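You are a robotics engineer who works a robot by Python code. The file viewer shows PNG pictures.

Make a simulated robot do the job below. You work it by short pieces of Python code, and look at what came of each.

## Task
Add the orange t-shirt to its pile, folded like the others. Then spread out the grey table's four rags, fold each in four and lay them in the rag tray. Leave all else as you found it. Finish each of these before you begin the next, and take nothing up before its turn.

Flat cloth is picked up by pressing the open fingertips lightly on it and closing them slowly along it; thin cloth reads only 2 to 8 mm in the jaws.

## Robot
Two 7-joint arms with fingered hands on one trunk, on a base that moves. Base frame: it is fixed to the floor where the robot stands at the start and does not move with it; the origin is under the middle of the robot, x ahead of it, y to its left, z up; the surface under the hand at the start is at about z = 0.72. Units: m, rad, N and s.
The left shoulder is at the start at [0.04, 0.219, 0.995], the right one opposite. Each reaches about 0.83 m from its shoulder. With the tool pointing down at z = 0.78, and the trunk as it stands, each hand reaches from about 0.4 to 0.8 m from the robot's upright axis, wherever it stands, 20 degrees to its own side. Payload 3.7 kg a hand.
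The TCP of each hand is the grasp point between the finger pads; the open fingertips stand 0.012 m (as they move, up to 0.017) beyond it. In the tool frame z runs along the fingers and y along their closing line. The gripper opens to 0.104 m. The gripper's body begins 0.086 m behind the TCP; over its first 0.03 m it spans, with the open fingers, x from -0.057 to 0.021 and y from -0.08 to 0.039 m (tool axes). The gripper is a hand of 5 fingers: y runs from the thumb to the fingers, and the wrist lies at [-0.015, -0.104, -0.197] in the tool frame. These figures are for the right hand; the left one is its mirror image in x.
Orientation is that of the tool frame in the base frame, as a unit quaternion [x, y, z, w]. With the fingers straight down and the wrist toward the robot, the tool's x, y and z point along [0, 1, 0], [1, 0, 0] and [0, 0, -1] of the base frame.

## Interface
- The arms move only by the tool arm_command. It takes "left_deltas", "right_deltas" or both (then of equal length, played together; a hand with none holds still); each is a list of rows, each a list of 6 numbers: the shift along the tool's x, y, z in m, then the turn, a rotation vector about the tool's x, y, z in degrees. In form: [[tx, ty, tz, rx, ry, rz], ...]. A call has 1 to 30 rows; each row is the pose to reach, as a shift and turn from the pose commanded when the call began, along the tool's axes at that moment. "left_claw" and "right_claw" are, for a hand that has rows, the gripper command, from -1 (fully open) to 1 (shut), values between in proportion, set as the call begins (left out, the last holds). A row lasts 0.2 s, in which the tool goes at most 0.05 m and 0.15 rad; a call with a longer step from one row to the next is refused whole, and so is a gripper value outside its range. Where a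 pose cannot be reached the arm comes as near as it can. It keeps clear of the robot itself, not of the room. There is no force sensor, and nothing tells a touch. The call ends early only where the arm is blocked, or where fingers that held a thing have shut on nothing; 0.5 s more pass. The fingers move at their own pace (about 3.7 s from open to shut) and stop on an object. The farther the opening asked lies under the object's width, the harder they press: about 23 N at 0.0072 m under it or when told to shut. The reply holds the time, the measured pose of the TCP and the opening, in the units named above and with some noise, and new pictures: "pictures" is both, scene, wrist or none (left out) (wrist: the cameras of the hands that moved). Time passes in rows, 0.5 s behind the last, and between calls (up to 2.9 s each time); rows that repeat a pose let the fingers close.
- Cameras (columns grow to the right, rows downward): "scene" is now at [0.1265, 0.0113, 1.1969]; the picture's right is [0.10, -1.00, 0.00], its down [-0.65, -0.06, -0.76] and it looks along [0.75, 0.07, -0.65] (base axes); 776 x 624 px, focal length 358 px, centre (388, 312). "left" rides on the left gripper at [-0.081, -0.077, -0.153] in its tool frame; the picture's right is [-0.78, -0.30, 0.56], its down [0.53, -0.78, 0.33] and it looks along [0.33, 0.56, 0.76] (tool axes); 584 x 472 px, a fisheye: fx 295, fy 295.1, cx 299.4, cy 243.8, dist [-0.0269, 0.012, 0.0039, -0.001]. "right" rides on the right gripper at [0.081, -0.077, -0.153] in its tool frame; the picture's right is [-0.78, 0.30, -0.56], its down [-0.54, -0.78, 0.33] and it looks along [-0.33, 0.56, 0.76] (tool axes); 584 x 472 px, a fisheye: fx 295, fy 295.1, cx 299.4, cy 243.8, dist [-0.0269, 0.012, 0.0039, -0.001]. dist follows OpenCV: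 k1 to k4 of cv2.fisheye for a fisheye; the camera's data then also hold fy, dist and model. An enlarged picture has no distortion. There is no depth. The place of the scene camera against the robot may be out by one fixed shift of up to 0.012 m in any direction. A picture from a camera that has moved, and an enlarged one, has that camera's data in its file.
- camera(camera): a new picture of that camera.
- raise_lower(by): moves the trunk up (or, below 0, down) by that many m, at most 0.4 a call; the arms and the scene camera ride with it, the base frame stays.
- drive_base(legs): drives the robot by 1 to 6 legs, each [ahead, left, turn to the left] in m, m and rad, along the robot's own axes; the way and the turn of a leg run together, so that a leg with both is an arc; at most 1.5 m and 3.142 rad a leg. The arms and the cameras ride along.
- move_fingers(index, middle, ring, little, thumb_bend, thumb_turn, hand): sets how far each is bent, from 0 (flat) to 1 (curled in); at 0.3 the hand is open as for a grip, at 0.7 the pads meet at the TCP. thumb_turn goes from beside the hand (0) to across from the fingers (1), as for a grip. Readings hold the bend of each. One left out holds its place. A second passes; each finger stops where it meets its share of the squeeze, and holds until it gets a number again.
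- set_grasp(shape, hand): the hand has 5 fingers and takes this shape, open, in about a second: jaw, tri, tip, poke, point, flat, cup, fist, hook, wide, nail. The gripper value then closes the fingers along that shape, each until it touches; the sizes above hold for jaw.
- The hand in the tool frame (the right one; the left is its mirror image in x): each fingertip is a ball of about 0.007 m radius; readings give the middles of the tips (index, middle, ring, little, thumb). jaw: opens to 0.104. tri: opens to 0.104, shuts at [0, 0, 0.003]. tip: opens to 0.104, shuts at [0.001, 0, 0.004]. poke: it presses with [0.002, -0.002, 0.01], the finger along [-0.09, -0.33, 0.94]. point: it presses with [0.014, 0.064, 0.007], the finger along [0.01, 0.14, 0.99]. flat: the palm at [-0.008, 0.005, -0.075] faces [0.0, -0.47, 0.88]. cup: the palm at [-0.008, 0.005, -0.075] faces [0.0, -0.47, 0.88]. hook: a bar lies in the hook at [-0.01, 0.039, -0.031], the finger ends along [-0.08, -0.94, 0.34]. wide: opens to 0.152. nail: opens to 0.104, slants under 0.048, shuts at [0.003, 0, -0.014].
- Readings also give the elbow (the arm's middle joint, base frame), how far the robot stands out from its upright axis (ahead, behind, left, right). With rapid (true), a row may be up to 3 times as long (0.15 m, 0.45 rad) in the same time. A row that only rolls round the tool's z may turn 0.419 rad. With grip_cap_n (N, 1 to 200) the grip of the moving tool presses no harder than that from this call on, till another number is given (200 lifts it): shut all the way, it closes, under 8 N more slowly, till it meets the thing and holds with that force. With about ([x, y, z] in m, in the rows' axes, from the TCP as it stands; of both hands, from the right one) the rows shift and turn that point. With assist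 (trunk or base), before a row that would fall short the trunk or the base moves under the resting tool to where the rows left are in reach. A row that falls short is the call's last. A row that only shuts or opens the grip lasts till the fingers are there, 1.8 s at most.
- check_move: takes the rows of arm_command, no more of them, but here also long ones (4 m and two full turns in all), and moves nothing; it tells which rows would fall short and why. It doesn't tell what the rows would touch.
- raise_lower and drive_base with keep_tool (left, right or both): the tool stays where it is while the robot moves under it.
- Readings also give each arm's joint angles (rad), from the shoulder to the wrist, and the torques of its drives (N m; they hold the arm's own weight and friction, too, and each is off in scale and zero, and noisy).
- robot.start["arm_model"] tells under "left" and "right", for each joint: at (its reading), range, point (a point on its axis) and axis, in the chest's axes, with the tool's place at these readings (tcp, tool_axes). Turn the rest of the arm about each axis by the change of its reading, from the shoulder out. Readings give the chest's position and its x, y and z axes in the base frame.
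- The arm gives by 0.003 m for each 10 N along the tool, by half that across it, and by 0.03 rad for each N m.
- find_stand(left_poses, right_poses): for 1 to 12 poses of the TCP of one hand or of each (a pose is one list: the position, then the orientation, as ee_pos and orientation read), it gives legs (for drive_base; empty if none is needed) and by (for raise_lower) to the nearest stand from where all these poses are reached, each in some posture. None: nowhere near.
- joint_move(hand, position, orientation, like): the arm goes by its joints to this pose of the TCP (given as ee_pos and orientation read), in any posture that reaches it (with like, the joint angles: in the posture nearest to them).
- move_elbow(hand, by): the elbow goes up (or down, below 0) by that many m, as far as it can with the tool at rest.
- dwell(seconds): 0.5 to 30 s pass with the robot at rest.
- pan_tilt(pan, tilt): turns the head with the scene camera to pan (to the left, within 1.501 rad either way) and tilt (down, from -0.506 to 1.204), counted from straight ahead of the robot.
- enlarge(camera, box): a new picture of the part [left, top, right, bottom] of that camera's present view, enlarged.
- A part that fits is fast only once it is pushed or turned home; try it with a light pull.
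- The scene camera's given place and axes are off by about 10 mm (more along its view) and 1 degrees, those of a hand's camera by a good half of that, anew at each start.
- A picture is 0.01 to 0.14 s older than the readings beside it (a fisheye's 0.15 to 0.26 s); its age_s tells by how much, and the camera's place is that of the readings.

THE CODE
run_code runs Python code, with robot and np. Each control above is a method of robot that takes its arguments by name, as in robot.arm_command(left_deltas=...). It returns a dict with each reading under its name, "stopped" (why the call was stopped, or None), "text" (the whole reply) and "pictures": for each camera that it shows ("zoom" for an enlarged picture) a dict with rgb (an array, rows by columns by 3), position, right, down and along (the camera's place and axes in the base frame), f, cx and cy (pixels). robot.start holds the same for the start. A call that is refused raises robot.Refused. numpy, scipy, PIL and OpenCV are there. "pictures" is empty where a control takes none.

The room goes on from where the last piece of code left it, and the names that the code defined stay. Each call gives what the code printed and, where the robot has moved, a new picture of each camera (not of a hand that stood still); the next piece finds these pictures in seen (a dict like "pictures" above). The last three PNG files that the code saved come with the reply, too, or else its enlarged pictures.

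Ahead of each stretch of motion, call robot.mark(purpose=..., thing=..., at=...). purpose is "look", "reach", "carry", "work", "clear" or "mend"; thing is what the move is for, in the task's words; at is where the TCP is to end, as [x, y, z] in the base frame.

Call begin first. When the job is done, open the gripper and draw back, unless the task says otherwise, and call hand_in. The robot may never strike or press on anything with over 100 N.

Request:
begin()

```text
The code runs in /workdir/runs/start0.
time: 0.0
left_ee_pos: [0.5111, 0.3348, 0.9089]
left_orientation: [0.707, 0.707, -0.005, -0.001]
left_opening: 0.1037
left_shape: jaw
left_bend: [0.3, 0.3, 0.3, 0.3, 0.3, 0.97]
left_fingertips: [[-0.0056, 0.0585, 0.0031], [0.0109, 0.0595, 0.0039], [0.0279, 0.0598, -0.0004], [0.0429, 0.0572, -0.0193], [-0.0008, -0.0594, 0.002]]
left_joint angles: [1.005, 0.841, -0.325, 1.824, 0.937, -1.843, 0.424]
left_joint torques: [13.26, 4.23, 4.8, 1.47, -0.15, 0.73, 0.08]
left_elbow: [0.2332, 0.4509, 0.895]
right_ee_pos: [0.4716, -0.093, 0.9163]
right_orientation: [0.707, 0.707, -0.002, -0.001]
right_opening: 0.1037
right_shape: jaw
right_bend: [0.3, 0.3, 0.3, 0.3, 0.3, 0.97]
right_fingertips: [[0.0058, 0.058, 0.0031], [-0.0108, 0.0588, 0.0038], [-0.0285, 0.0583, 0.0006], [-0.0437, 0.057, -0.0185], [0.0006, -0.0596, 0.0016]]
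right_joint angles: [1.576, 0.574, -1.161, 1.997, -2.047, 1.803, -1.887]
right_joint torques: [11.46, -0.54, 4.96, -0.05, -0.43, -0.11, 0.0]
right_elbow: [0.316, -0.376, 1.0049]
trunk travel left (down, up): [-0.232, 0.239]
robot x, y, heading: [0.0025, -0.0024, 0.001]
stands out: [0.59, 0.42, 0.53, 0.44]
chest position: [0.0015, 0.0009, 0.9948]
chest axes: [[1.0, 0.0, -0.0016], [0.0, 1.0, -0.0009], [0.0016, 0.0009, 1.0]]
head pan, tilt: [0.098, 0.712]
at 0 s; pictures: scene, right, left
```

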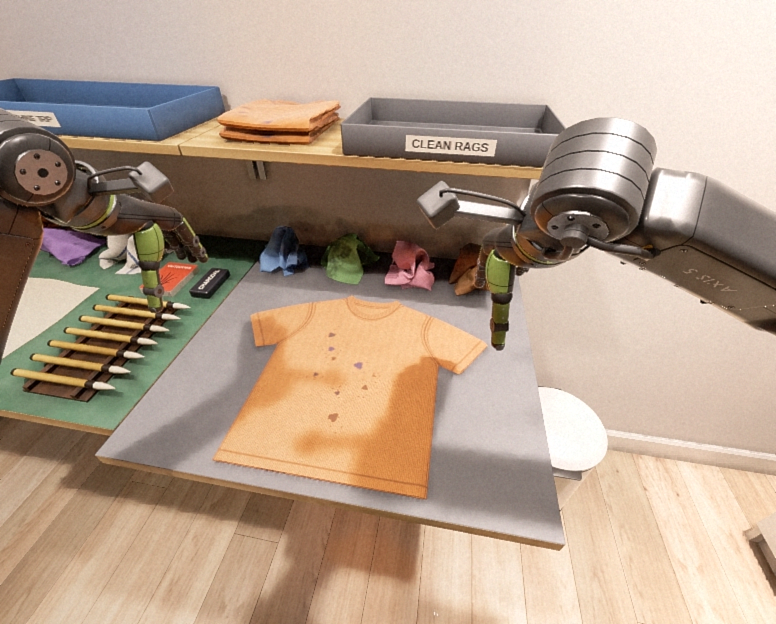

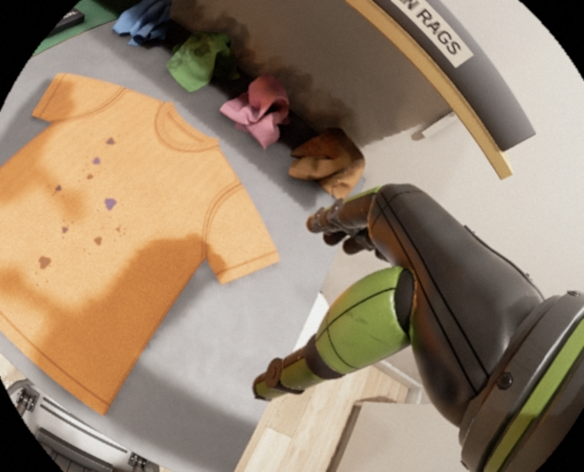

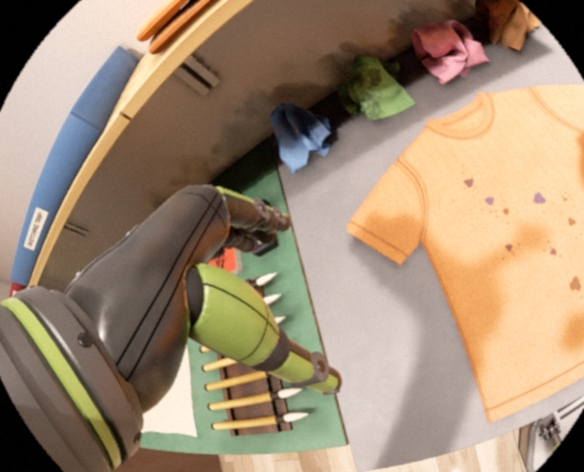

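```python
from PIL import Image
import json
print(robot.start.keys())
s=robot.start['pictures']['scene']
print({k:(v if k!='rgb' else v.shape) for k,v in s.items()})
print(robot.start['arm_model'])
z=robot.enlarge(camera='scene',box=[200,70,360,170])
z=robot.enlarge(camera='scene',box=[320,70,590,190])
z=robot.enlarge(camera='scene',box=[230,200,520,330])
print({k:(v if k!='rgb' else v.shape) for k,v in z['pictures']['zoom'].items()})
```

```text
dict_keys(['stopped', 'text', 'time', 'left_ee_pos', 'left_orientation', 'left_opening', 'left_shape', 'left_bend', 'left_fingertips', 'left_joint angles', 'left_joint torques', 'left_elbow', 'right_ee_pos', 'right_orientation', 'right_opening', 'right_shape', 'right_bend', 'right_fingertips', 'right_joint angles', 'right_joint torques', 'right_elbow', 'trunk travel left (down, up)', 'robot x, y, heading', 'stands out', 'chest position', 'chest axes', 'head pan, tilt', 'pictures', 'arm_model'])
{'position': array([0.1265, 0.0113, 1.1969]), 'right': array([ 9.700e-02, -9.953e-01,  7.000e-04]), 'down': array([-0.6516, -0.064 , -0.7559]), 'along': array([ 0.7524,  0.0728, -0.6547]), 'f': 358.5, 'cx': 388.0, 'cy': 312.0, 'age_s': 0.052, 'rgb': (624, 776, 3)}
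{'left': {'at': [1.00479, 0.84195, -0.32515, 1.82474, 0.93689, -1.84272, 0.42446], 'range': [[-1.15192, 2.96706], [-0.40143, 2.56563], [-2.56563, 2.56563], [0.03491, 2.51327], [-2.86234, 2.86234], [-2.00713, 2.00713], [-3.00197, 3.00197]], 'point': [[0.0384, 0.1497, 0.0008], [0.0384, 0.2182, 0.0008], [0.0919, 0.2893, -0.033], [0.2311, 0.4507, -0.0985], [0.2965, 0.4271, -0.0326], [0.4048, 0.3487, 0.1149], [0.4377, 0.3486, 0.0708]], 'axis': [[0.0, -1.0, -0.0009], [0.5349, -0.0008, 0.8449], [-0.5628, -0.7462, 0.3556], [0.4262, -0.6306, -0.6486], [-0.5441, 0.394, -0.7407], [-0.3297, -0.9122, -0.2431], [-0.597, 0.0021, 0.8022]], 'slides': [False, False, False, False, False, False, False], 'tcp': [0.5081, 0.3331, -0.0829], 'tool_axes': [[-0.0007, 1.0, -0.0031], [1.0, 0.0007, -0.006], [-0.006, -0.0031, -1.0]]}, 'right': {'at': [1.57656, 0.57404, -1.15977, 1.99753, -2.04657, 1.8031, -1.88688], 'range': [[-1.15192, 2.96706], [-0.40143, 2.56563], [-2.56563, 2.56563], [0.03491, 2.51327], [-2.86234, 2.86234], [-2.00713, 2.00713], [-3.00197, 3.00197]], 'point': [[0.0384, -0.1515, 0.0005], [0.0384, -0.22, 0.0005], [0.1183, -0.2717, 0.001], [0.3146, -0.3769, 0.0104], [0.3437, -0.2937, 0.048], [0.3641, -0.1095, 0.1208], [0.3972, -0.1095, 0.0768]], 'axis': [[0.0, -1.0, -0.0009], [0.0075, 0.0009, -1.0], [0.8397, -0.543, 0.0058], [-0.2238, -0.3363, 0.9148], [0.1029, 0.9252, 0.3653], [-0.7591, 0.3103, -0.5723], [0.6019, -0.0005, -0.7986]], 'slides': [False, False, False, False, False, False, False], 'tcp': [0.4686, -0.0946, -0.0765], 'tool_axes': [[-0.0001, 1.0, -0.0007], [1.0, 0.0001, 0.0001], [0.0001, -0.0007, -1.0]]}}
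{'position': array([0.1265, 0.0113, 1.1969]), 'right': array([ 9.700e-02, -9.953e-01,  7.000e-04]), 'down': array([-0.6516, -0.064 , -0.7559]), 'along': array([ 0.7524,  0.0728, -0.6547]), 'f': 959.2, 'cx': 422.8, 'cy': 437.8, 'age_s': 0.052, 'rgb': (624, 776, 3)}
at 0 s; pictures: 002_zoom.png, 003_zoom.png, 004_zoom.png
```

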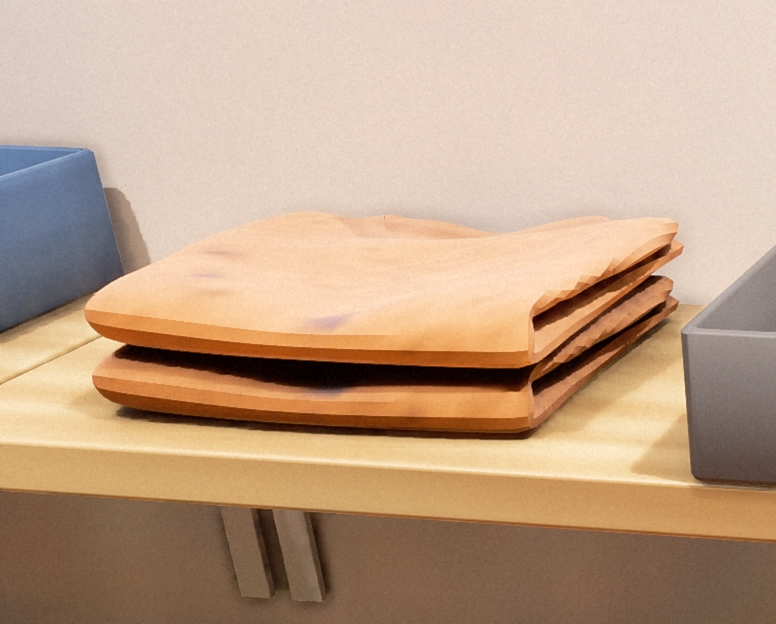

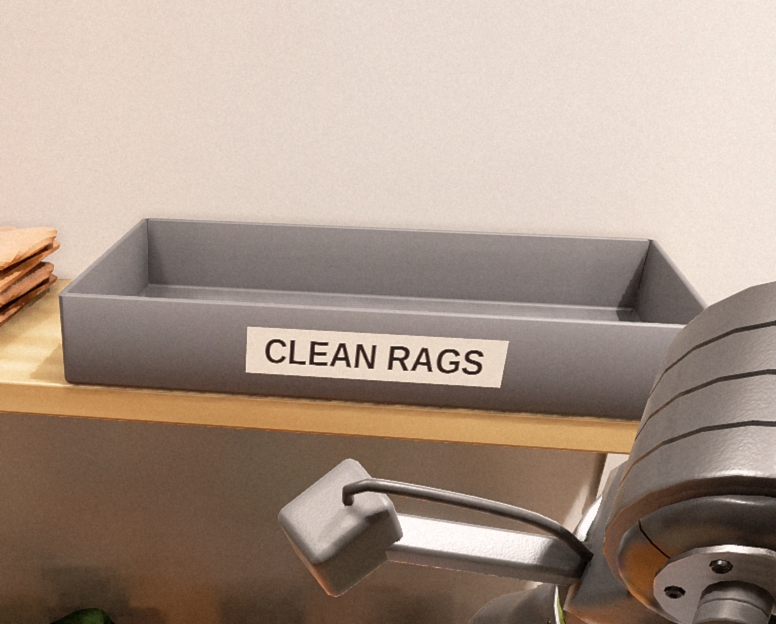

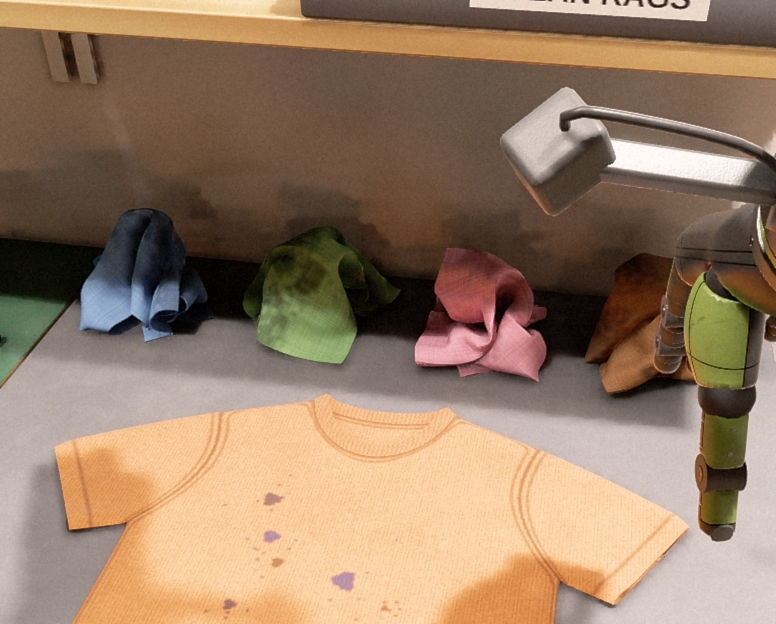

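```python
import cv2
from scipy.spatial.transform import Rotation as Rot
np.set_printoptions(precision=4,suppress=True)
def ray(p,u,v):
    if 'dist' in p and p.get('dist') is not None and np.any(p['dist']):
        K=np.array([[p['f'],0,p['cx']],[0,p.get('fy',p['f']),p['cy']],[0,0,1.]])
        x,y=cv2.fisheye.undistortPoints(np.array([[[u,v]]],float),K,np.array(p['dist'],float))[0,0]
    else:
        x=(u-p['cx'])/p['f']; y=(v-p['cy'])/p['f']
    d=np.array(p['along'])+x*np.array(p['right'])+y*np.array(p['down'])
    return np.array(p['position']),d/np.linalg.norm(d)
def onz(p,u,v,z=0.72):
    o,d=ray(p,u,v); return o+d*(z-o[2])/d[2]
def proj(p,P):
    P=np.atleast_2d(P).astype(float)-np.array(p['position'])
    c=np.stack([P@np.array(p['right']),P@np.array(p['down']),P@np.array(p['along'])],1)
    if 'dist' in p and p.get('dist') is not None and np.any(p['dist']):
        r=np.hypot(c[:,0],c[:,1]); th=np.arctan2(r,c[:,2]); k=p['dist']
        td=th*(1+k[0]*th**2+k[1]*th**4+k[2]*th**6+k[3]*th**8)
        s=td/np.maximum(r,1e-9)
        return np.stack([p['cx']+p['f']*c[:,0]*s,p['cy']+p.get('fy',p['f'])*c[:,1]*s],1)
    return np.stack([p['cx']+p['f']*c[:,0]/c[:,2],p['cy']+p['f']*c[:,1]/c[:,2]],1)
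def tri(*obs):
    A=np.zeros((3,3));b=np.zeros(3);rs=[]
    for p,u,v in obs:
        o,d=ray(p,u,v);M=np.eye(3)-np.outer(d,d);A+=M;b+=M@o;rs.append((o,M))
    X=np.linalg.solve(A,b)
    return X,[float(np.linalg.norm(M@(X-o))) for o,M in rs]
S0=robot.start['pictures']['scene'];R0=robot.start['pictures']['right'];L0=robot.start['pictures']['left']
print({k:(v if k!='rgb' else v.shape) for k,v in R0.items()})
print(tri((S0,427,498),(R0,105,414)))
print(tri((S0,214,459),(L0,490,421)))
print(tri((S0,487,345),(R0,279,263)))
print(tri((S0,251,314),(R0,61,73),(L0,348,231)))
print(tri((S0,358,366),(R0,111,204),(L0,540,198)))
print(tri((S0,333,417),(R0,44,263),(L0,576,285)))
for n,uv in dict(hemR=(427,498),hemL=(214,459),slRo=(487,345),slRi=(459,375),pitR=(439,366),slLo=(251,314),slLi=(256,346),pitL=(277,343),nL=(352,295),nR=(398,300),tFL=(97,456),tFR=(564,544),tBL=(266,242)).items():
    print(n,onz(S0,*uv))
z=robot.enlarge(camera='scene',box=[280,90,350,146])
z=robot.enlarge(camera='scene',box=[210,90,280,146])
z=robot.enlarge(camera='left',box=[100,0,240,110])
```

```text
{'position': array([ 0.3962, -0.0114,  1.0689]), 'right': array([ 0.2977, -0.7751,  0.5573]), 'down': array([-0.7782, -0.5352, -0.3285]), 'along': array([ 0.553 , -0.336 , -0.7625]), 'f': 295.0, 'cx': 299.4, 'cy': 243.8, 'fy': 295.1, 'dist': array([-0.0269,  0.012 ,  0.0039, -0.001 ]), 'model': 'fisheye', 'age_s': 0.183, 'rgb': (472, 584, 3)}
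(array([ 0.3182, -0.0215,  0.7246]), [0.0017819469900657798, 0.001781946990065796])
(array([0.3471, 0.2732, 0.7145]), [0.003187209208576133, 0.003187209208576105])
(array([ 0.5823, -0.1276,  0.7439]), [0.00879382130109709, 0.008793821301097045])
(array([0.654 , 0.3337, 0.7163]), [0.011330123317887887, 0.007027207818724996, 0.006534510376108088])
(array([0.5317, 0.0945, 0.7236]), [0.009399883922815372, 0.004040983996458008, 0.005683596232661021])
(array([0.4251, 0.1193, 0.7234]), [0.004816140081891676, 0.0011891555170345962, 0.003807688571781966])
hemR [ 0.3201 -0.02    0.72  ]
hemL [0.343 0.273 0.72 ]
slRo [ 0.6002 -0.1257  0.72  ]
slRi [ 0.5245 -0.0708  0.72  ]
pitR [ 0.5411 -0.0374  0.72  ]
slLo [0.6414 0.3389 0.72  ]
slLi [0.5563 0.2956 0.72  ]
pitL [0.5675 0.2599 0.72  ]
nL [0.7225 0.1467 0.72  ]
nR [0.7152 0.047  0.72  ]
tFL [0.3314 0.4365 0.72  ]
tFR [ 0.2843 -0.1794  0.72  ]
tBL [0.9223 0.4099 0.72  ]
at 0 s; pictures: 005_zoom.png, 006_zoom.png, 007_zoom.png
```

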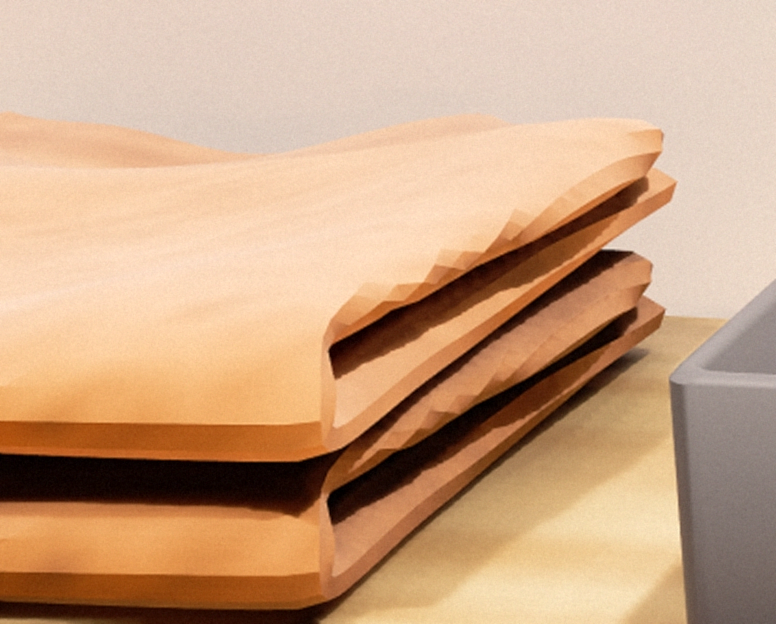

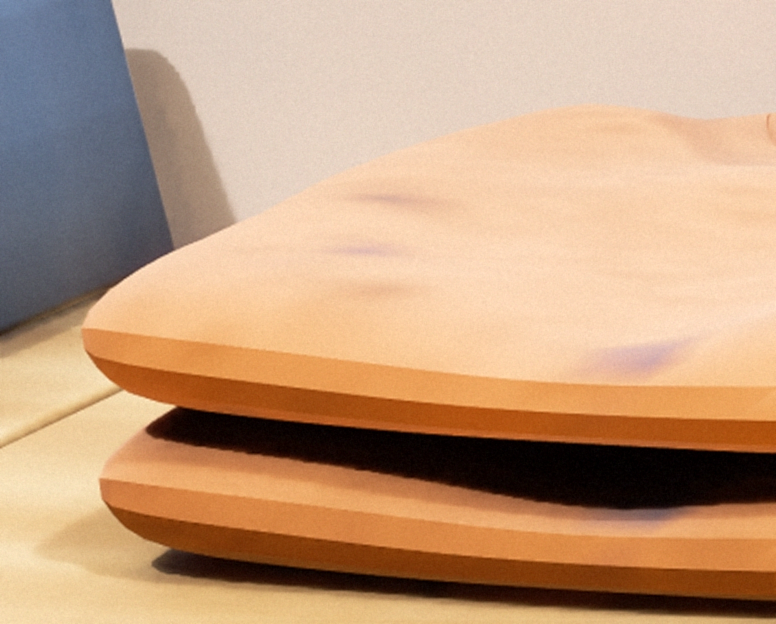

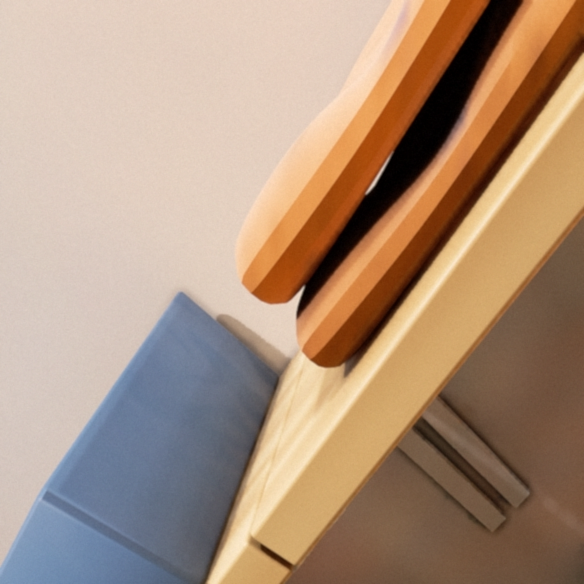

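```python
def up(p,box,s=4,name='a.png'):
    im=Image.fromarray(p['rgb']).crop(box); im=im.resize((im.width*s,im.height*s),Image.BICUBIC); im.save(name)
zl=robot.enlarge(camera='left',box=[100,0,240,110])['pictures']['zoom']
print({k:(v if k!='rgb' else v.shape) for k,v in zl.items()})
zs=robot.enlarge(camera='scene',box=[160,70,360,190])['pictures']['zoom']
zr=robot.enlarge(camera='right',box=[340,0,560,190])['pictures']['zoom']
```

```text
{'position': array([0.4359, 0.2542, 1.063 ]), 'right': array([-0.3011, -0.7788, -0.5503]), 'down': array([-0.7801,  0.533 , -0.3275]), 'along': array([ 0.5484,  0.3307, -0.7681]), 'f': 607.7, 'cx': 718.2, 'cy': 882.2, 'age_s': 0.249, 'rgb': (584, 584, 3)}
at 0 s; pictures: 008_zoom.png, 009_zoom.png, 010_zoom.png
```

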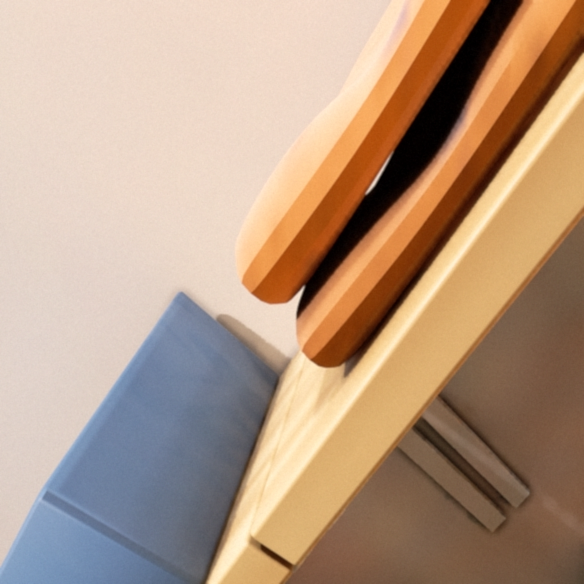

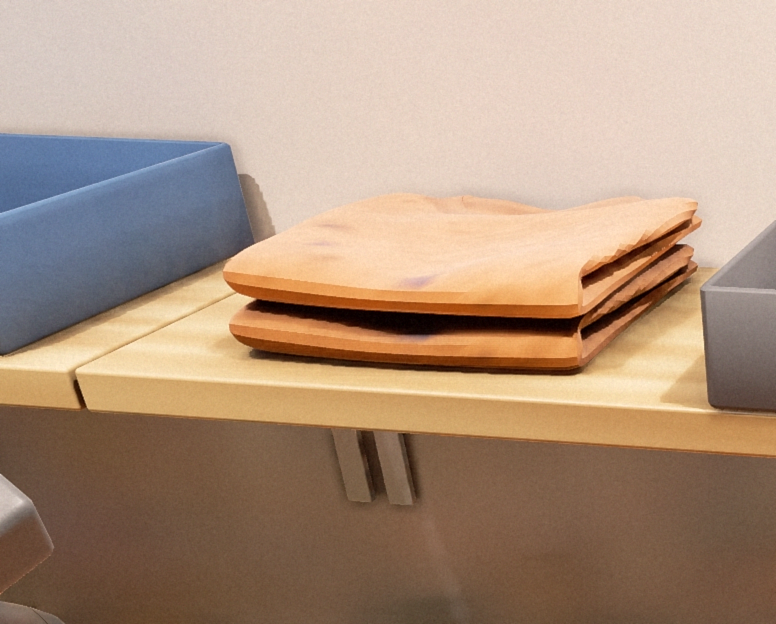

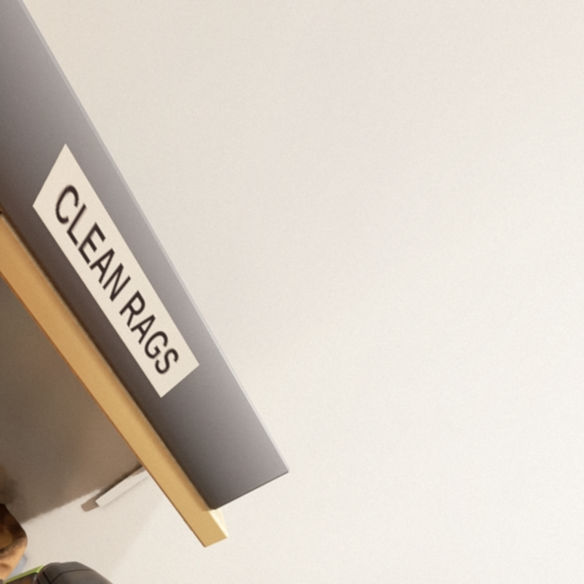

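```python
print('shelf corner top',tri((zs,76,375),(zl,252,537)))
print('shelf corner bot',tri((zs,86,408),(zl,293,564)))
print('blue back top',tri((zs,229,143),(zl,181,292)))
print('pile top L',tri((zs,223,272),(zl,243,286)))
print('pile low L',tri((zs,229,329),(zl,303,351)))
print('bracket',tri((zs,414,503),(zl,529,494)))
zt=robot.enlarge(camera='scene',box=[320,70,590,190])['pictures']['zoom']
print('label TL',tri((zt,248,327),(zr,66,144)))
print('label BL',tri((zt,246,372),(zr,33,206)))
print('label TR',tri((zt,508,341),(zr,199,365)))
print('label BR',tri((zt,500,387),(zr,162,397)))
```

```text
shelf corner top (array([0.6429, 0.362 , 1.0374]), [0.0022613840612866593, 0.0022613840612865834])
shelf corner bot (array([0.6333, 0.3566, 1.0287]), [0.002030317621630566, 0.002030317621630556])
blue back top (array([0.866 , 0.3941, 1.0756]), [0.003653842338809784, 0.0036538423388094163])
pile top L (array([0.6994, 0.3257, 1.0609]), [0.0008992673124849005, 0.0008992673124847201])
pile low L (array([0.6865, 0.3234, 1.0444]), [0.00010574095120498247, 0.00010574095120499141])
bracket (array([0.8517, 0.3385, 0.9178]), [0.0037135943849076936, 0.0037135943849075977])
label TL (array([0.6442, 0.0295, 1.0644]), [0.007885076178445666, 0.00788507617844544])
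label BL (array([0.6453, 0.0298, 1.0446]), [0.00808447132437547, 0.008084471324375583])
label TR (array([ 0.601 , -0.0772,  1.0688]), [0.002743317388266473, 0.0027433173882664974])
label BR (array([ 0.5916, -0.075 ,  1.0533]), [0.0020287999922900535, 0.0020287999922898943])
at 0 s; pictures: 011_zoom.png
```

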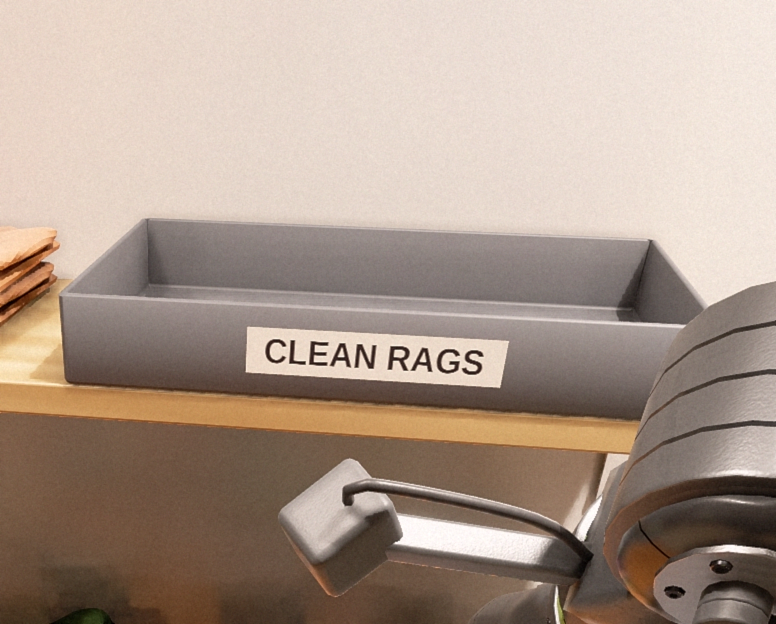

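```python
zb=robot.enlarge(camera='scene',box=[0,70,130,160])['pictures']['zoom']
zs0=zs; zt0=zt
robot.mark(purpose='look',thing='pile of folded t-shirts',at=[0.47,-0.093,1.136])
r=robot.raise_lower(by=0.22)
print(r['text'])
S1=robot.camera(camera='scene')['pictures']['scene']
```

```text
time: 3.3
left_ee_pos: [0.5112, 0.3349, 1.1281]
left_orientation: [0.707, 0.708, -0.006, -0.002]
left_opening: 0.1037
left_shape: jaw
left_bend: [0.3, 0.3, 0.3, 0.3, 0.3, 0.97]
left_fingertips: [[-0.0056, 0.0585, 0.0031], [0.0109, 0.0595, 0.0039], [0.0279, 0.0598, -0.0004], [0.0429, 0.0572, -0.0193], [-0.0008, -0.0594, 0.002]]
left_joint angles: [1.002, 0.845, -0.323, 1.831, 0.939, -1.843, 0.428]
left_joint torques: [13.75, 3.69, 4.65, 1.11, -0.11, 0.66, 0.1]
left_elbow: [0.2321, 0.4521, 1.1151]
right_ee_pos: [0.4721, -0.0931, 1.1359]
right_orientation: [0.707, 0.707, -0.002, 0.0]
right_opening: 0.1037
right_shape: jaw
right_bend: [0.3, 0.3, 0.3, 0.3, 0.3, 0.97]
right_fingertips: [[0.0058, 0.058, 0.0031], [-0.0108, 0.0588, 0.0038], [-0.0285, 0.0583, 0.0006], [-0.0437, 0.057, -0.0185], [0.0006, -0.0596, 0.0016]]
right_joint angles: [1.576, 0.574, -1.157, 2.002, -2.046, 1.808, -1.887]
right_joint torques: [11.89, -0.74, 4.7, -0.17, -0.41, -0.07, -0.06]
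right_elbow: [0.3159, -0.3761, 1.224]
trunk travel left (down, up): [-0.452, 0.019]
robot x, y, heading: [0.0025, -0.0024, 0.001]
stands out: [0.59, 0.3, 0.53, 0.44]
chest position: [0.003, 0.0011, 1.2147]
chest axes: [[1.0, 0.0, -0.0026], [0.0, 1.0, -0.0009], [0.0026, 0.0009, 1.0]]
head pan, tilt: [0.098, 0.712]
at 3 s; pictures: scene, right, left, 012_zoom.png
```

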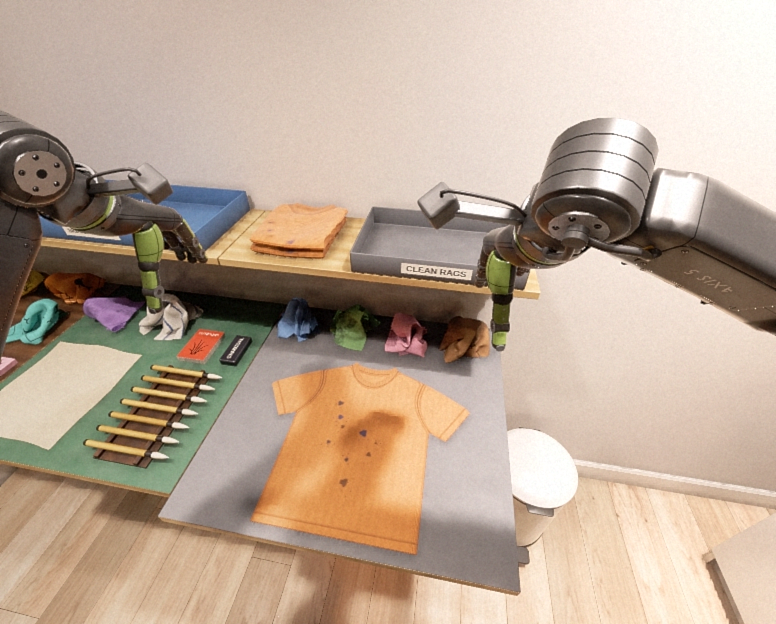

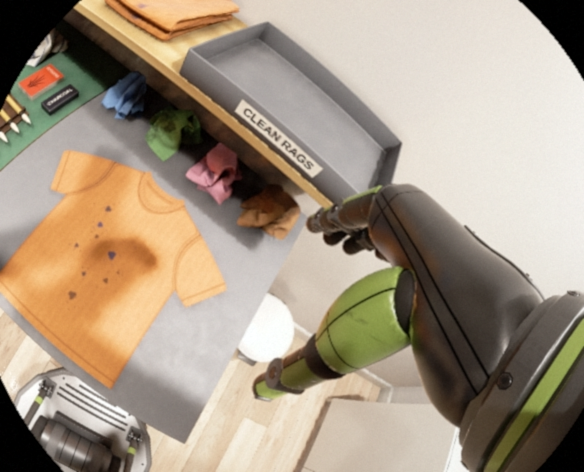

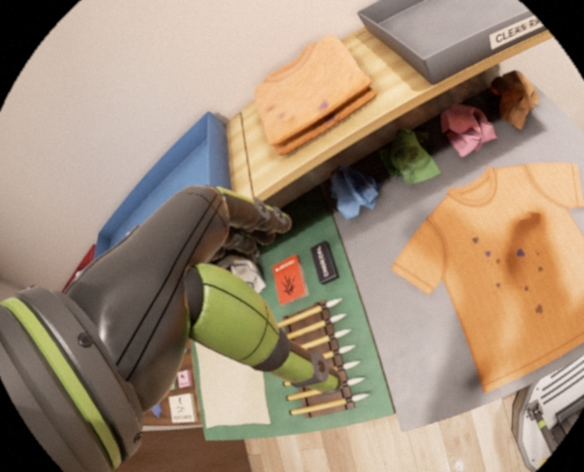

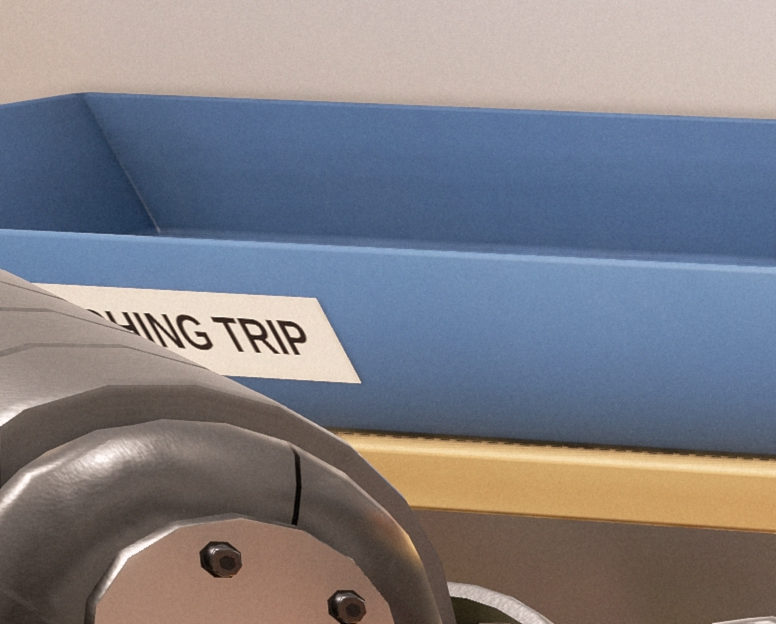

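```python
S1=seen['scene'];L1=seen['left'];R1=seen['right']
zp1=robot.enlarge(camera='scene',box=[205,180,375,290])['pictures']['zoom']
zl1=robot.enlarge(camera='left',box=[235,20,395,170])['pictures']['zoom']
zt1=robot.enlarge(camera='scene',box=[335,185,565,315])['pictures']['zoom']
```

```text
at 3 s; pictures: 016_zoom.png, 017_zoom.png, 018_zoom.png
```

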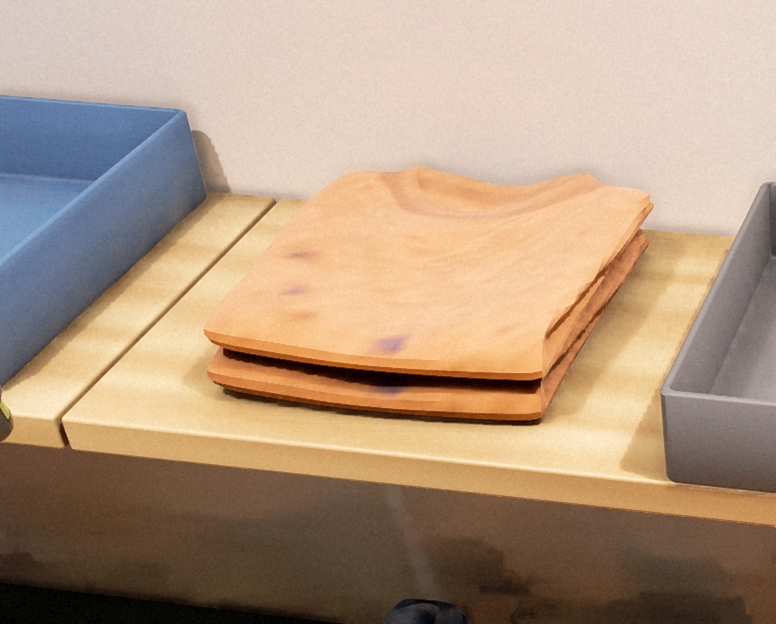

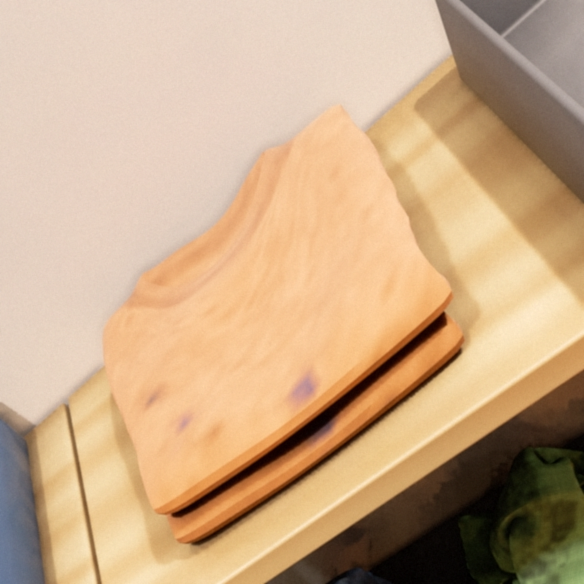

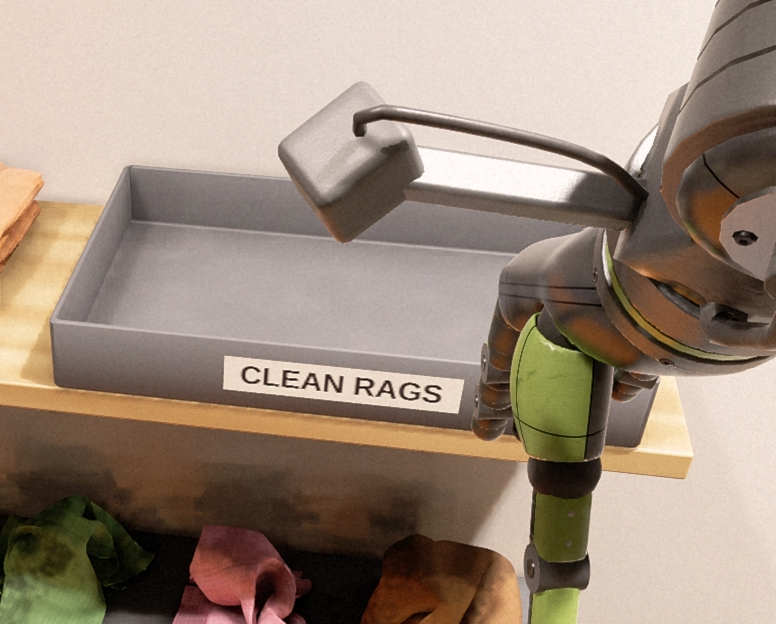

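```python
print(S1['position'],S1['along'],S0['position'],S0['along'])
print('shelf corner top',tri((zs0,76,375),(zp1,63,421)), tri((zp1,63,421),(zs0,76,375),(zl,252,537)))
print('shelf corner bot',tri((zs0,86,408),(zp1,70,448)))
print('blue back top',tri((zs0,229,143),(zp1,185,111)))
print('pile top FL',tri((zs0,223,272),(zp1,204,332)),tri((zl1,157,511),(zp1,204,332)))
print('pile top FR',tri((zs0,578,306),(zp1,541,373)),tri((zl1,451,295),(zp1,541,373)))
print('pile top BR',tri((zs0,697,203),(zp1,650,195)),tri((zl1,340,105),(zp1,650,195)))
print('pile low FR',tri((zs0,579,361),(zp1,541,414)),tri((zl1,463,339),(zp1,541,414)))
print('purple',tri((zs0,418,281),(zp1,391,345)),tri((zl1,303,388),(zp1,391,345)))
print('stain1',tri((zs0,326,227),(zp1,298,255)),tri((zl1,153,399),(zp1,298,255)))
print('neckL',tri((zl1,143,273),(zp1,420,167)))
print('neckR',tri((zl1,266,149),(zp1,588,174)))
print('tray FL top',tri((zt0,60,294),(zt1,51,319)))
print('tray BL top',tri((zt0,145,219),(zt1,128,166)))
print('tray FL bot',tri((zt0,66,382),(zt1,56,386)))
print('tray BL in bot',tri((zt0,149,285),(zt1,132,221)))
print('label TL',tri((zt0,248,327),(zt1,224,356)))
print('label BR',tri((zt0,500,387),(zt1,458,414)))
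print('hemR',tri((S0,427,498),(S1,416,553)))
print('hemL',tri((S0,214,459),(S1,252,520)))
print('tFL',tri((S0,97,456),(S1,160,518)))
print('tFR',tri((S0,564,544),(S1,520,592)))
print('slR',tri((S0,487,345),(S1,469,413)))
print('slL',tri((S0,251,314),(S1,272,383)))
print('purple',tri((S0,358,366),(S1,363,433)))
```

```text
[0.1283 0.0115 1.4167] [ 0.7517  0.0728 -0.6555] [0.1265 0.0113 1.1969] [ 0.7524  0.0728 -0.6547]
shelf corner top (array([0.7228, 0.4195, 1.0141]), [0.0008055647501245923, 0.0008055647501247278]) (array([0.6982, 0.3976, 1.0273]), [0.006538314885670854, 0.0058781201810150915, 0.008287564396735966])
shelf corner bot (array([0.7205, 0.419 , 1.0012]), [0.0010051925418884974, 0.0010051925418887633])
blue back top (array([0.9482, 0.4408, 1.0649]), [0.0009772232584682253, 0.00097722325846822])
pile top FL (array([0.7451, 0.3526, 1.0506]), [0.0010469558803379425, 0.0010469558803379872]) (array([0.7095, 0.3291, 1.0805]), [0.008174868509081942, 0.008174868509081881])
pile top FR (array([0.7374, 0.1989, 1.0432]), [0.0011099809075252962, 0.0011099809075253797]) (array([0.7125, 0.1897, 1.0664]), [0.007057799063482438, 0.007057799063482757])
pile top BR (array([0.9014, 0.1809, 1.0506]), [0.0005442858885273381, 0.0005442858885276822]) (array([0.8483, 0.1692, 1.0827]), [0.006352035300764127, 0.0063520353007643])
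pile low FR (array([0.738 , 0.2017, 1.0216]), [0.0010242919117468409, 0.0010242919117468654]) (array([0.7132, 0.1919, 1.0458]), [0.007195708822943698, 0.007195708822944121])
purple (array([0.7439, 0.2675, 1.0495]), [0.0007411563749553379, 0.0007411563749553658]) (array([0.7146, 0.2526, 1.0757]), [0.007878818763734112, 0.007878818763734198])
stain1 (array([0.8127, 0.3336, 1.0545]), [0.00014439410665432743, 0.00014439410665433155]) (array([0.7564, 0.3048, 1.0924]), [0.00721989518748412, 0.007219895187484246])
neckL (array([0.8537, 0.2813, 1.0896]), [0.006689418846490451, 0.006689418846490347])
neckR (array([0.8663, 0.203 , 1.0838]), [0.0066260154393913565, 0.006626015439391618])
tray FL top (array([0.7019, 0.1381, 1.0598]), [0.0006297518022928433, 0.0006297518022927874])
tray BL top (array([0.9046, 0.1212, 1.0582]), [0.0005869950369519423, 0.0005869950369520044])
tray FL bot (array([0.6979, 0.1375, 1.0175]), [0.0004920962761587814, 0.0004920962761586597])
tray BL in bot (array([0.9002, 0.119 , 1.0196]), [0.00048028904512935653, 0.00048028904512941047])
label TL (array([0.6891, 0.0401, 1.0499]), [0.00086481639846693, 0.0008648163984669556])
label BR (array([ 0.6772, -0.0886,  1.0284]), [0.0002729290790383995, 0.00027292907903830047])
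hemR (array([ 0.3199, -0.0186,  0.7211]), [0.0013715745462411786, 0.0013715745462411753])
hemL (array([0.3443, 0.2757, 0.716 ]), [0.000694641592005773, 0.0006946415920057219])
tFL (array([0.3324, 0.4416, 0.715 ]), [0.0012967325853019225, 0.0012967325853019472])
tFR (array([ 0.2854, -0.1817,  0.7152]), [0.000647925884505301, 0.0006479258845052405])
slR (array([ 0.6042, -0.1263,  0.7161]), [0.0005022809319181815, 0.0005022809319182877])
slL (array([0.641 , 0.3408, 0.7195]), [0.0018180444417668896, 0.001818044441766998])
purple (array([0.5358, 0.1046, 0.7098]), [0.0005159859884244265, 0.0005159859884244667])
at 3 s; pictures: none, as the robot has not moved
```

```python
def ortho(p,z=0.718,xr=(0.25,0.95),yr=(-0.25,0.5),res=0.001,grid=False):
    xs=np.arange(xr[1],xr[0],-res); ys=np.arange(yr[1],yr[0],-res)
    X,Y=np.meshgrid(xs,ys,indexing='ij')
    P=np.stack([X.ravel(),Y.ravel(),np.full(X.size,z)],1)
    uv=proj(p,P).astype(np.float32)
    behind=((P-p['position'])@p['along'])<0.0
    uv[behind]=-1
    im=cv2.remap(p['rgb'],uv[:,0].reshape(X.shape),uv[:,1].reshape(X.shape),cv2.INTER_CUBIC)
    if grid:
        im=im.copy(); ov=im.copy()
        g=grid if grid is not True else 0.05
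        for x in np.arange(np.ceil(xr[0]/g)*g,xr[1],g):
            r=int(round((xr[1]-x)/res)); cv2.line(ov,(0,r),(im.shape[1],r),(0,255,255),1); cv2.putText(im,'%.2f'%x,(2,r-2),0,0.4,(255,255,0),1);cv2.putText(ov,'%.2f'%x,(2,r-2),0,0.4,(255,255,0),1)
        for y in np.arange(np.ceil(yr[0]/g)*g,yr[1],g):
            c=int(round((yr[1]-y)/res)); cv2.line(ov,(c,0),(c,im.shape[0]),(0,255,255),1); cv2.putText(im,'%.2f'%y,(c+2,12),0,0.4,(255,255,0),1);cv2.putText(ov,'%.2f'%y,(c+2,12),0,0.4,(255,255,0),1)
        im=cv2.addWeighted(im,0.7,ov,0.3,0)
    return im
def save(im,n): Image.fromarray(im).save(n)
a=[ortho(p,grid=True) for p in (S0,S1,L0,L1,R0,R1)]
save(np.hstack(a[:2]),'o1.png');save(np.hstack(a[2:4]),'o2.png');save(np.hstack(a[4:]),'o3.png')
```

```text
at 3 s; pictures: o1.png, o2.png, o3.png
```

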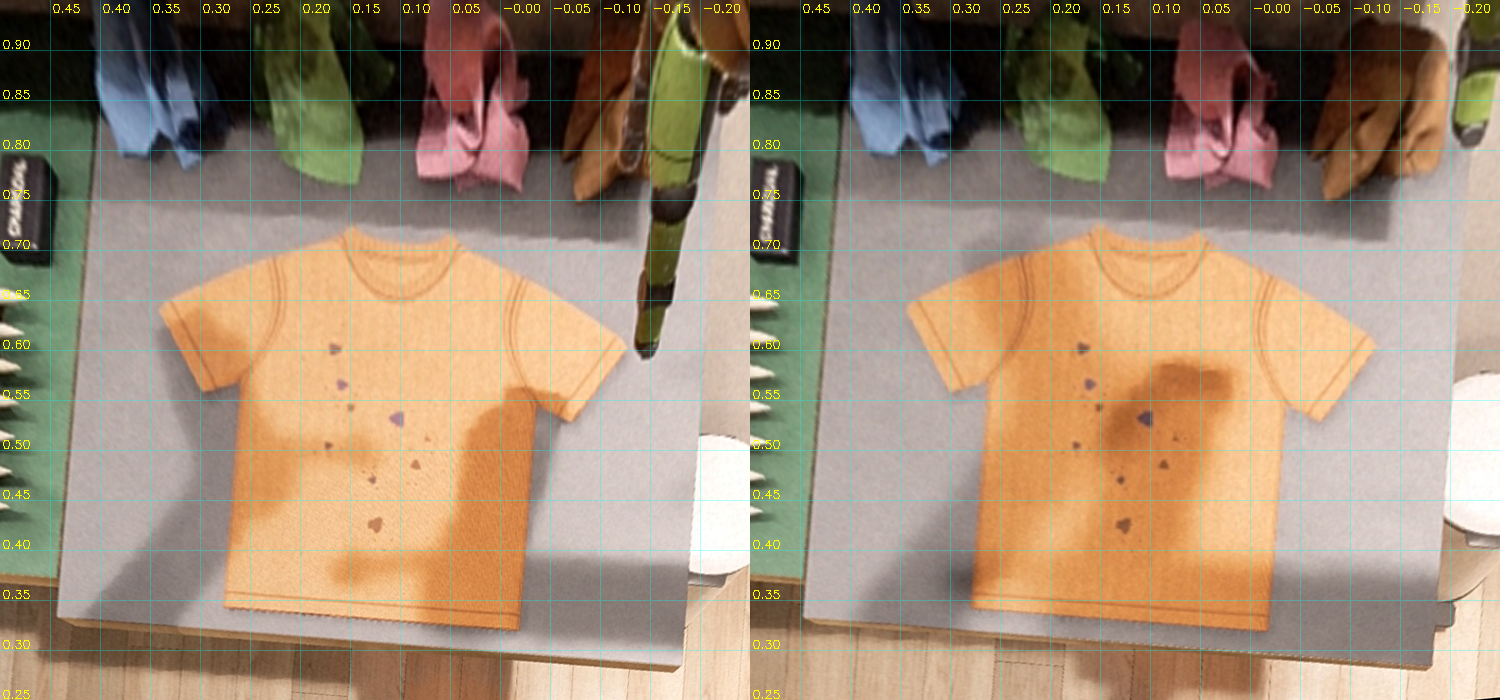

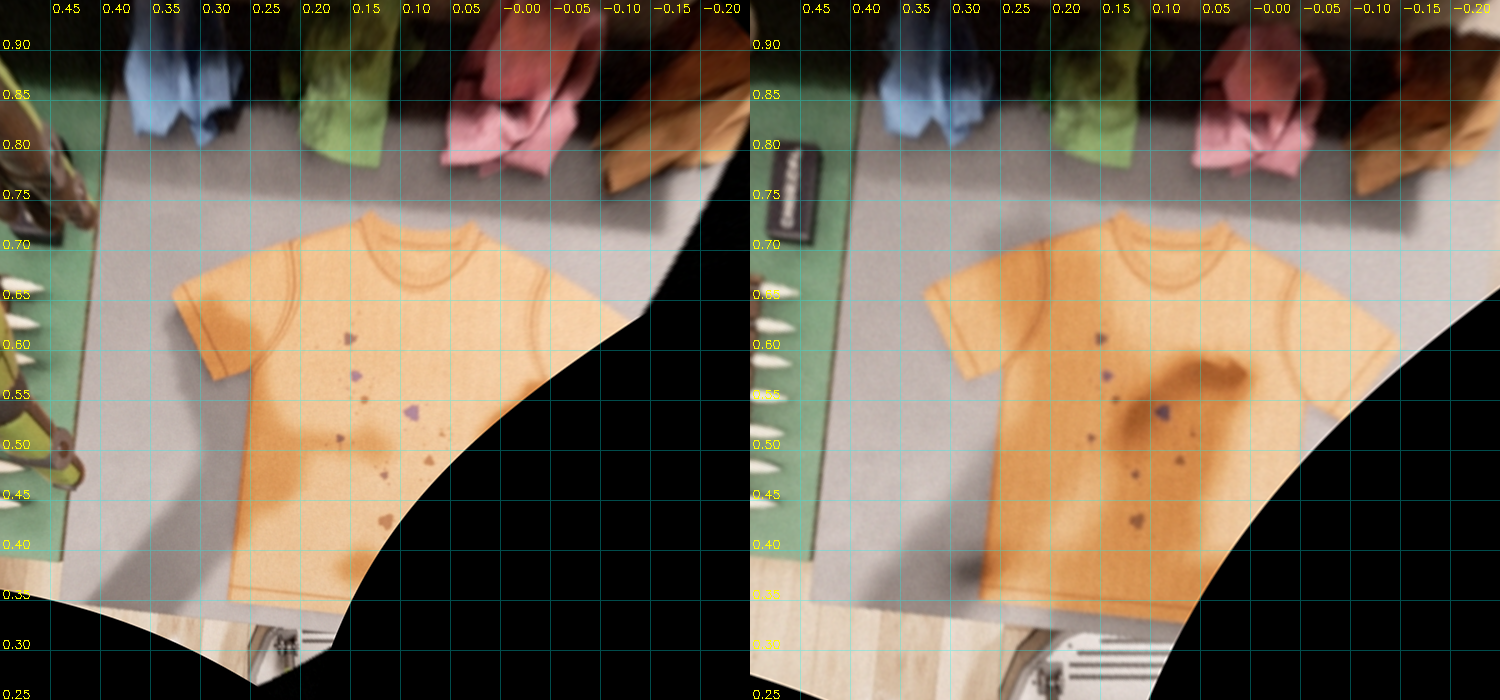

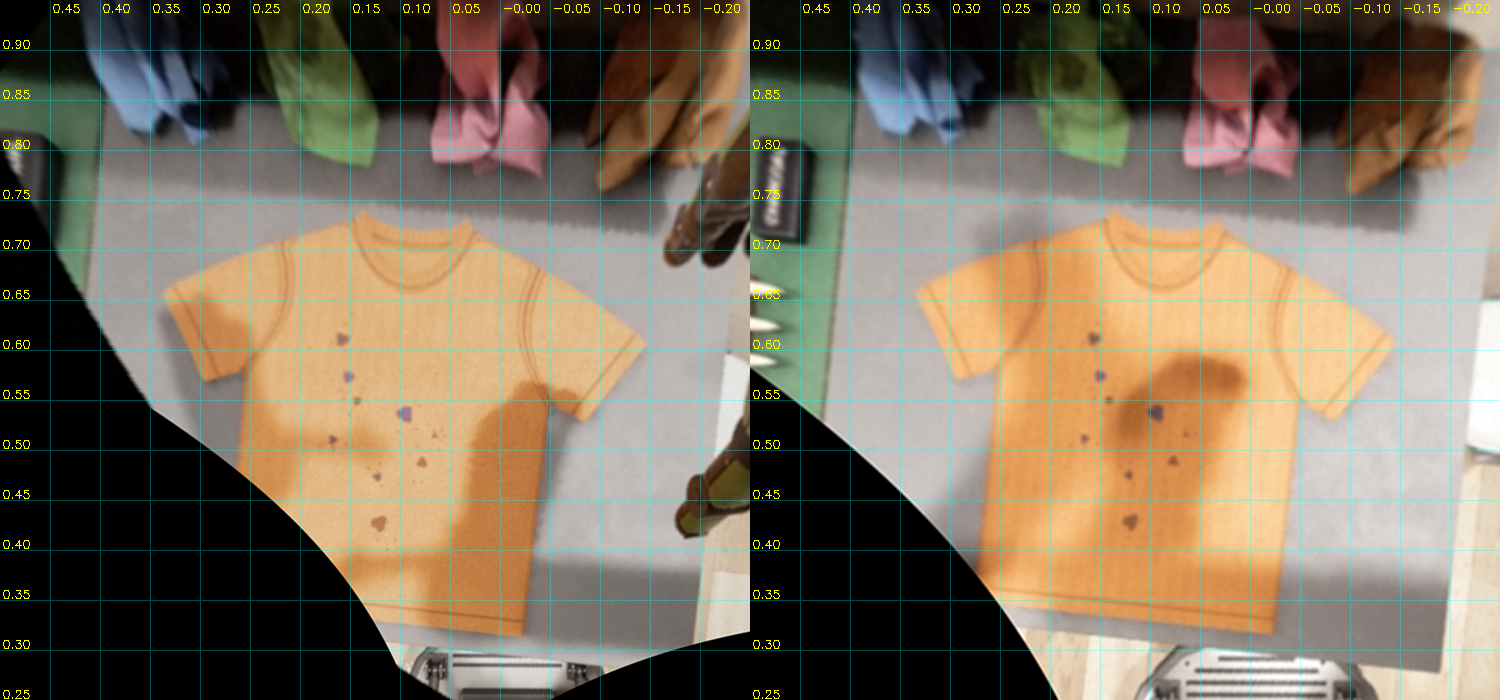

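```python
st=robot.camera(camera='scene')
def tips(r,h):
    R=Rot.from_quat(r[h+'_orientation']).as_matrix()
    return np.array(r[h+'_ee_pos'])+np.array(r[h+'_fingertips'])@R.T
print(st.keys())
last=r
zfR=robot.enlarge(camera='scene',box=[450,255,550,365])['pictures']['zoom']
zfL=robot.enlarge(camera='scene',box=[125,220,235,325])['pictures']['zoom']
for z,h in((zfR,'right'),(zfL,'left')):
    im=z['rgb'].copy()
    for q in proj(z,tips(r,h)):
        print(h,q); cv2.circle(im,tuple(int(v) for v in q),3,(255,0,0),-1)
    save(im,'f_%s.png'%h)
```

```text
dict_keys(['stopped', 'text', 'taken', 'pictures'])
right [332.3073 149.0746]
right [402.7215 153.401 ]
right [482.737  147.7841]
right [571.5722  86.5161]
right [433.2601 502.316 ]
left [557.0352 205.5934]
left [498.5913 203.2593]
left [430.2196 185.0612]
left [340.2913 121.9353]
left [272.1944 487.3181]
at 3 s; pictures: f_right.png, f_left.png
```

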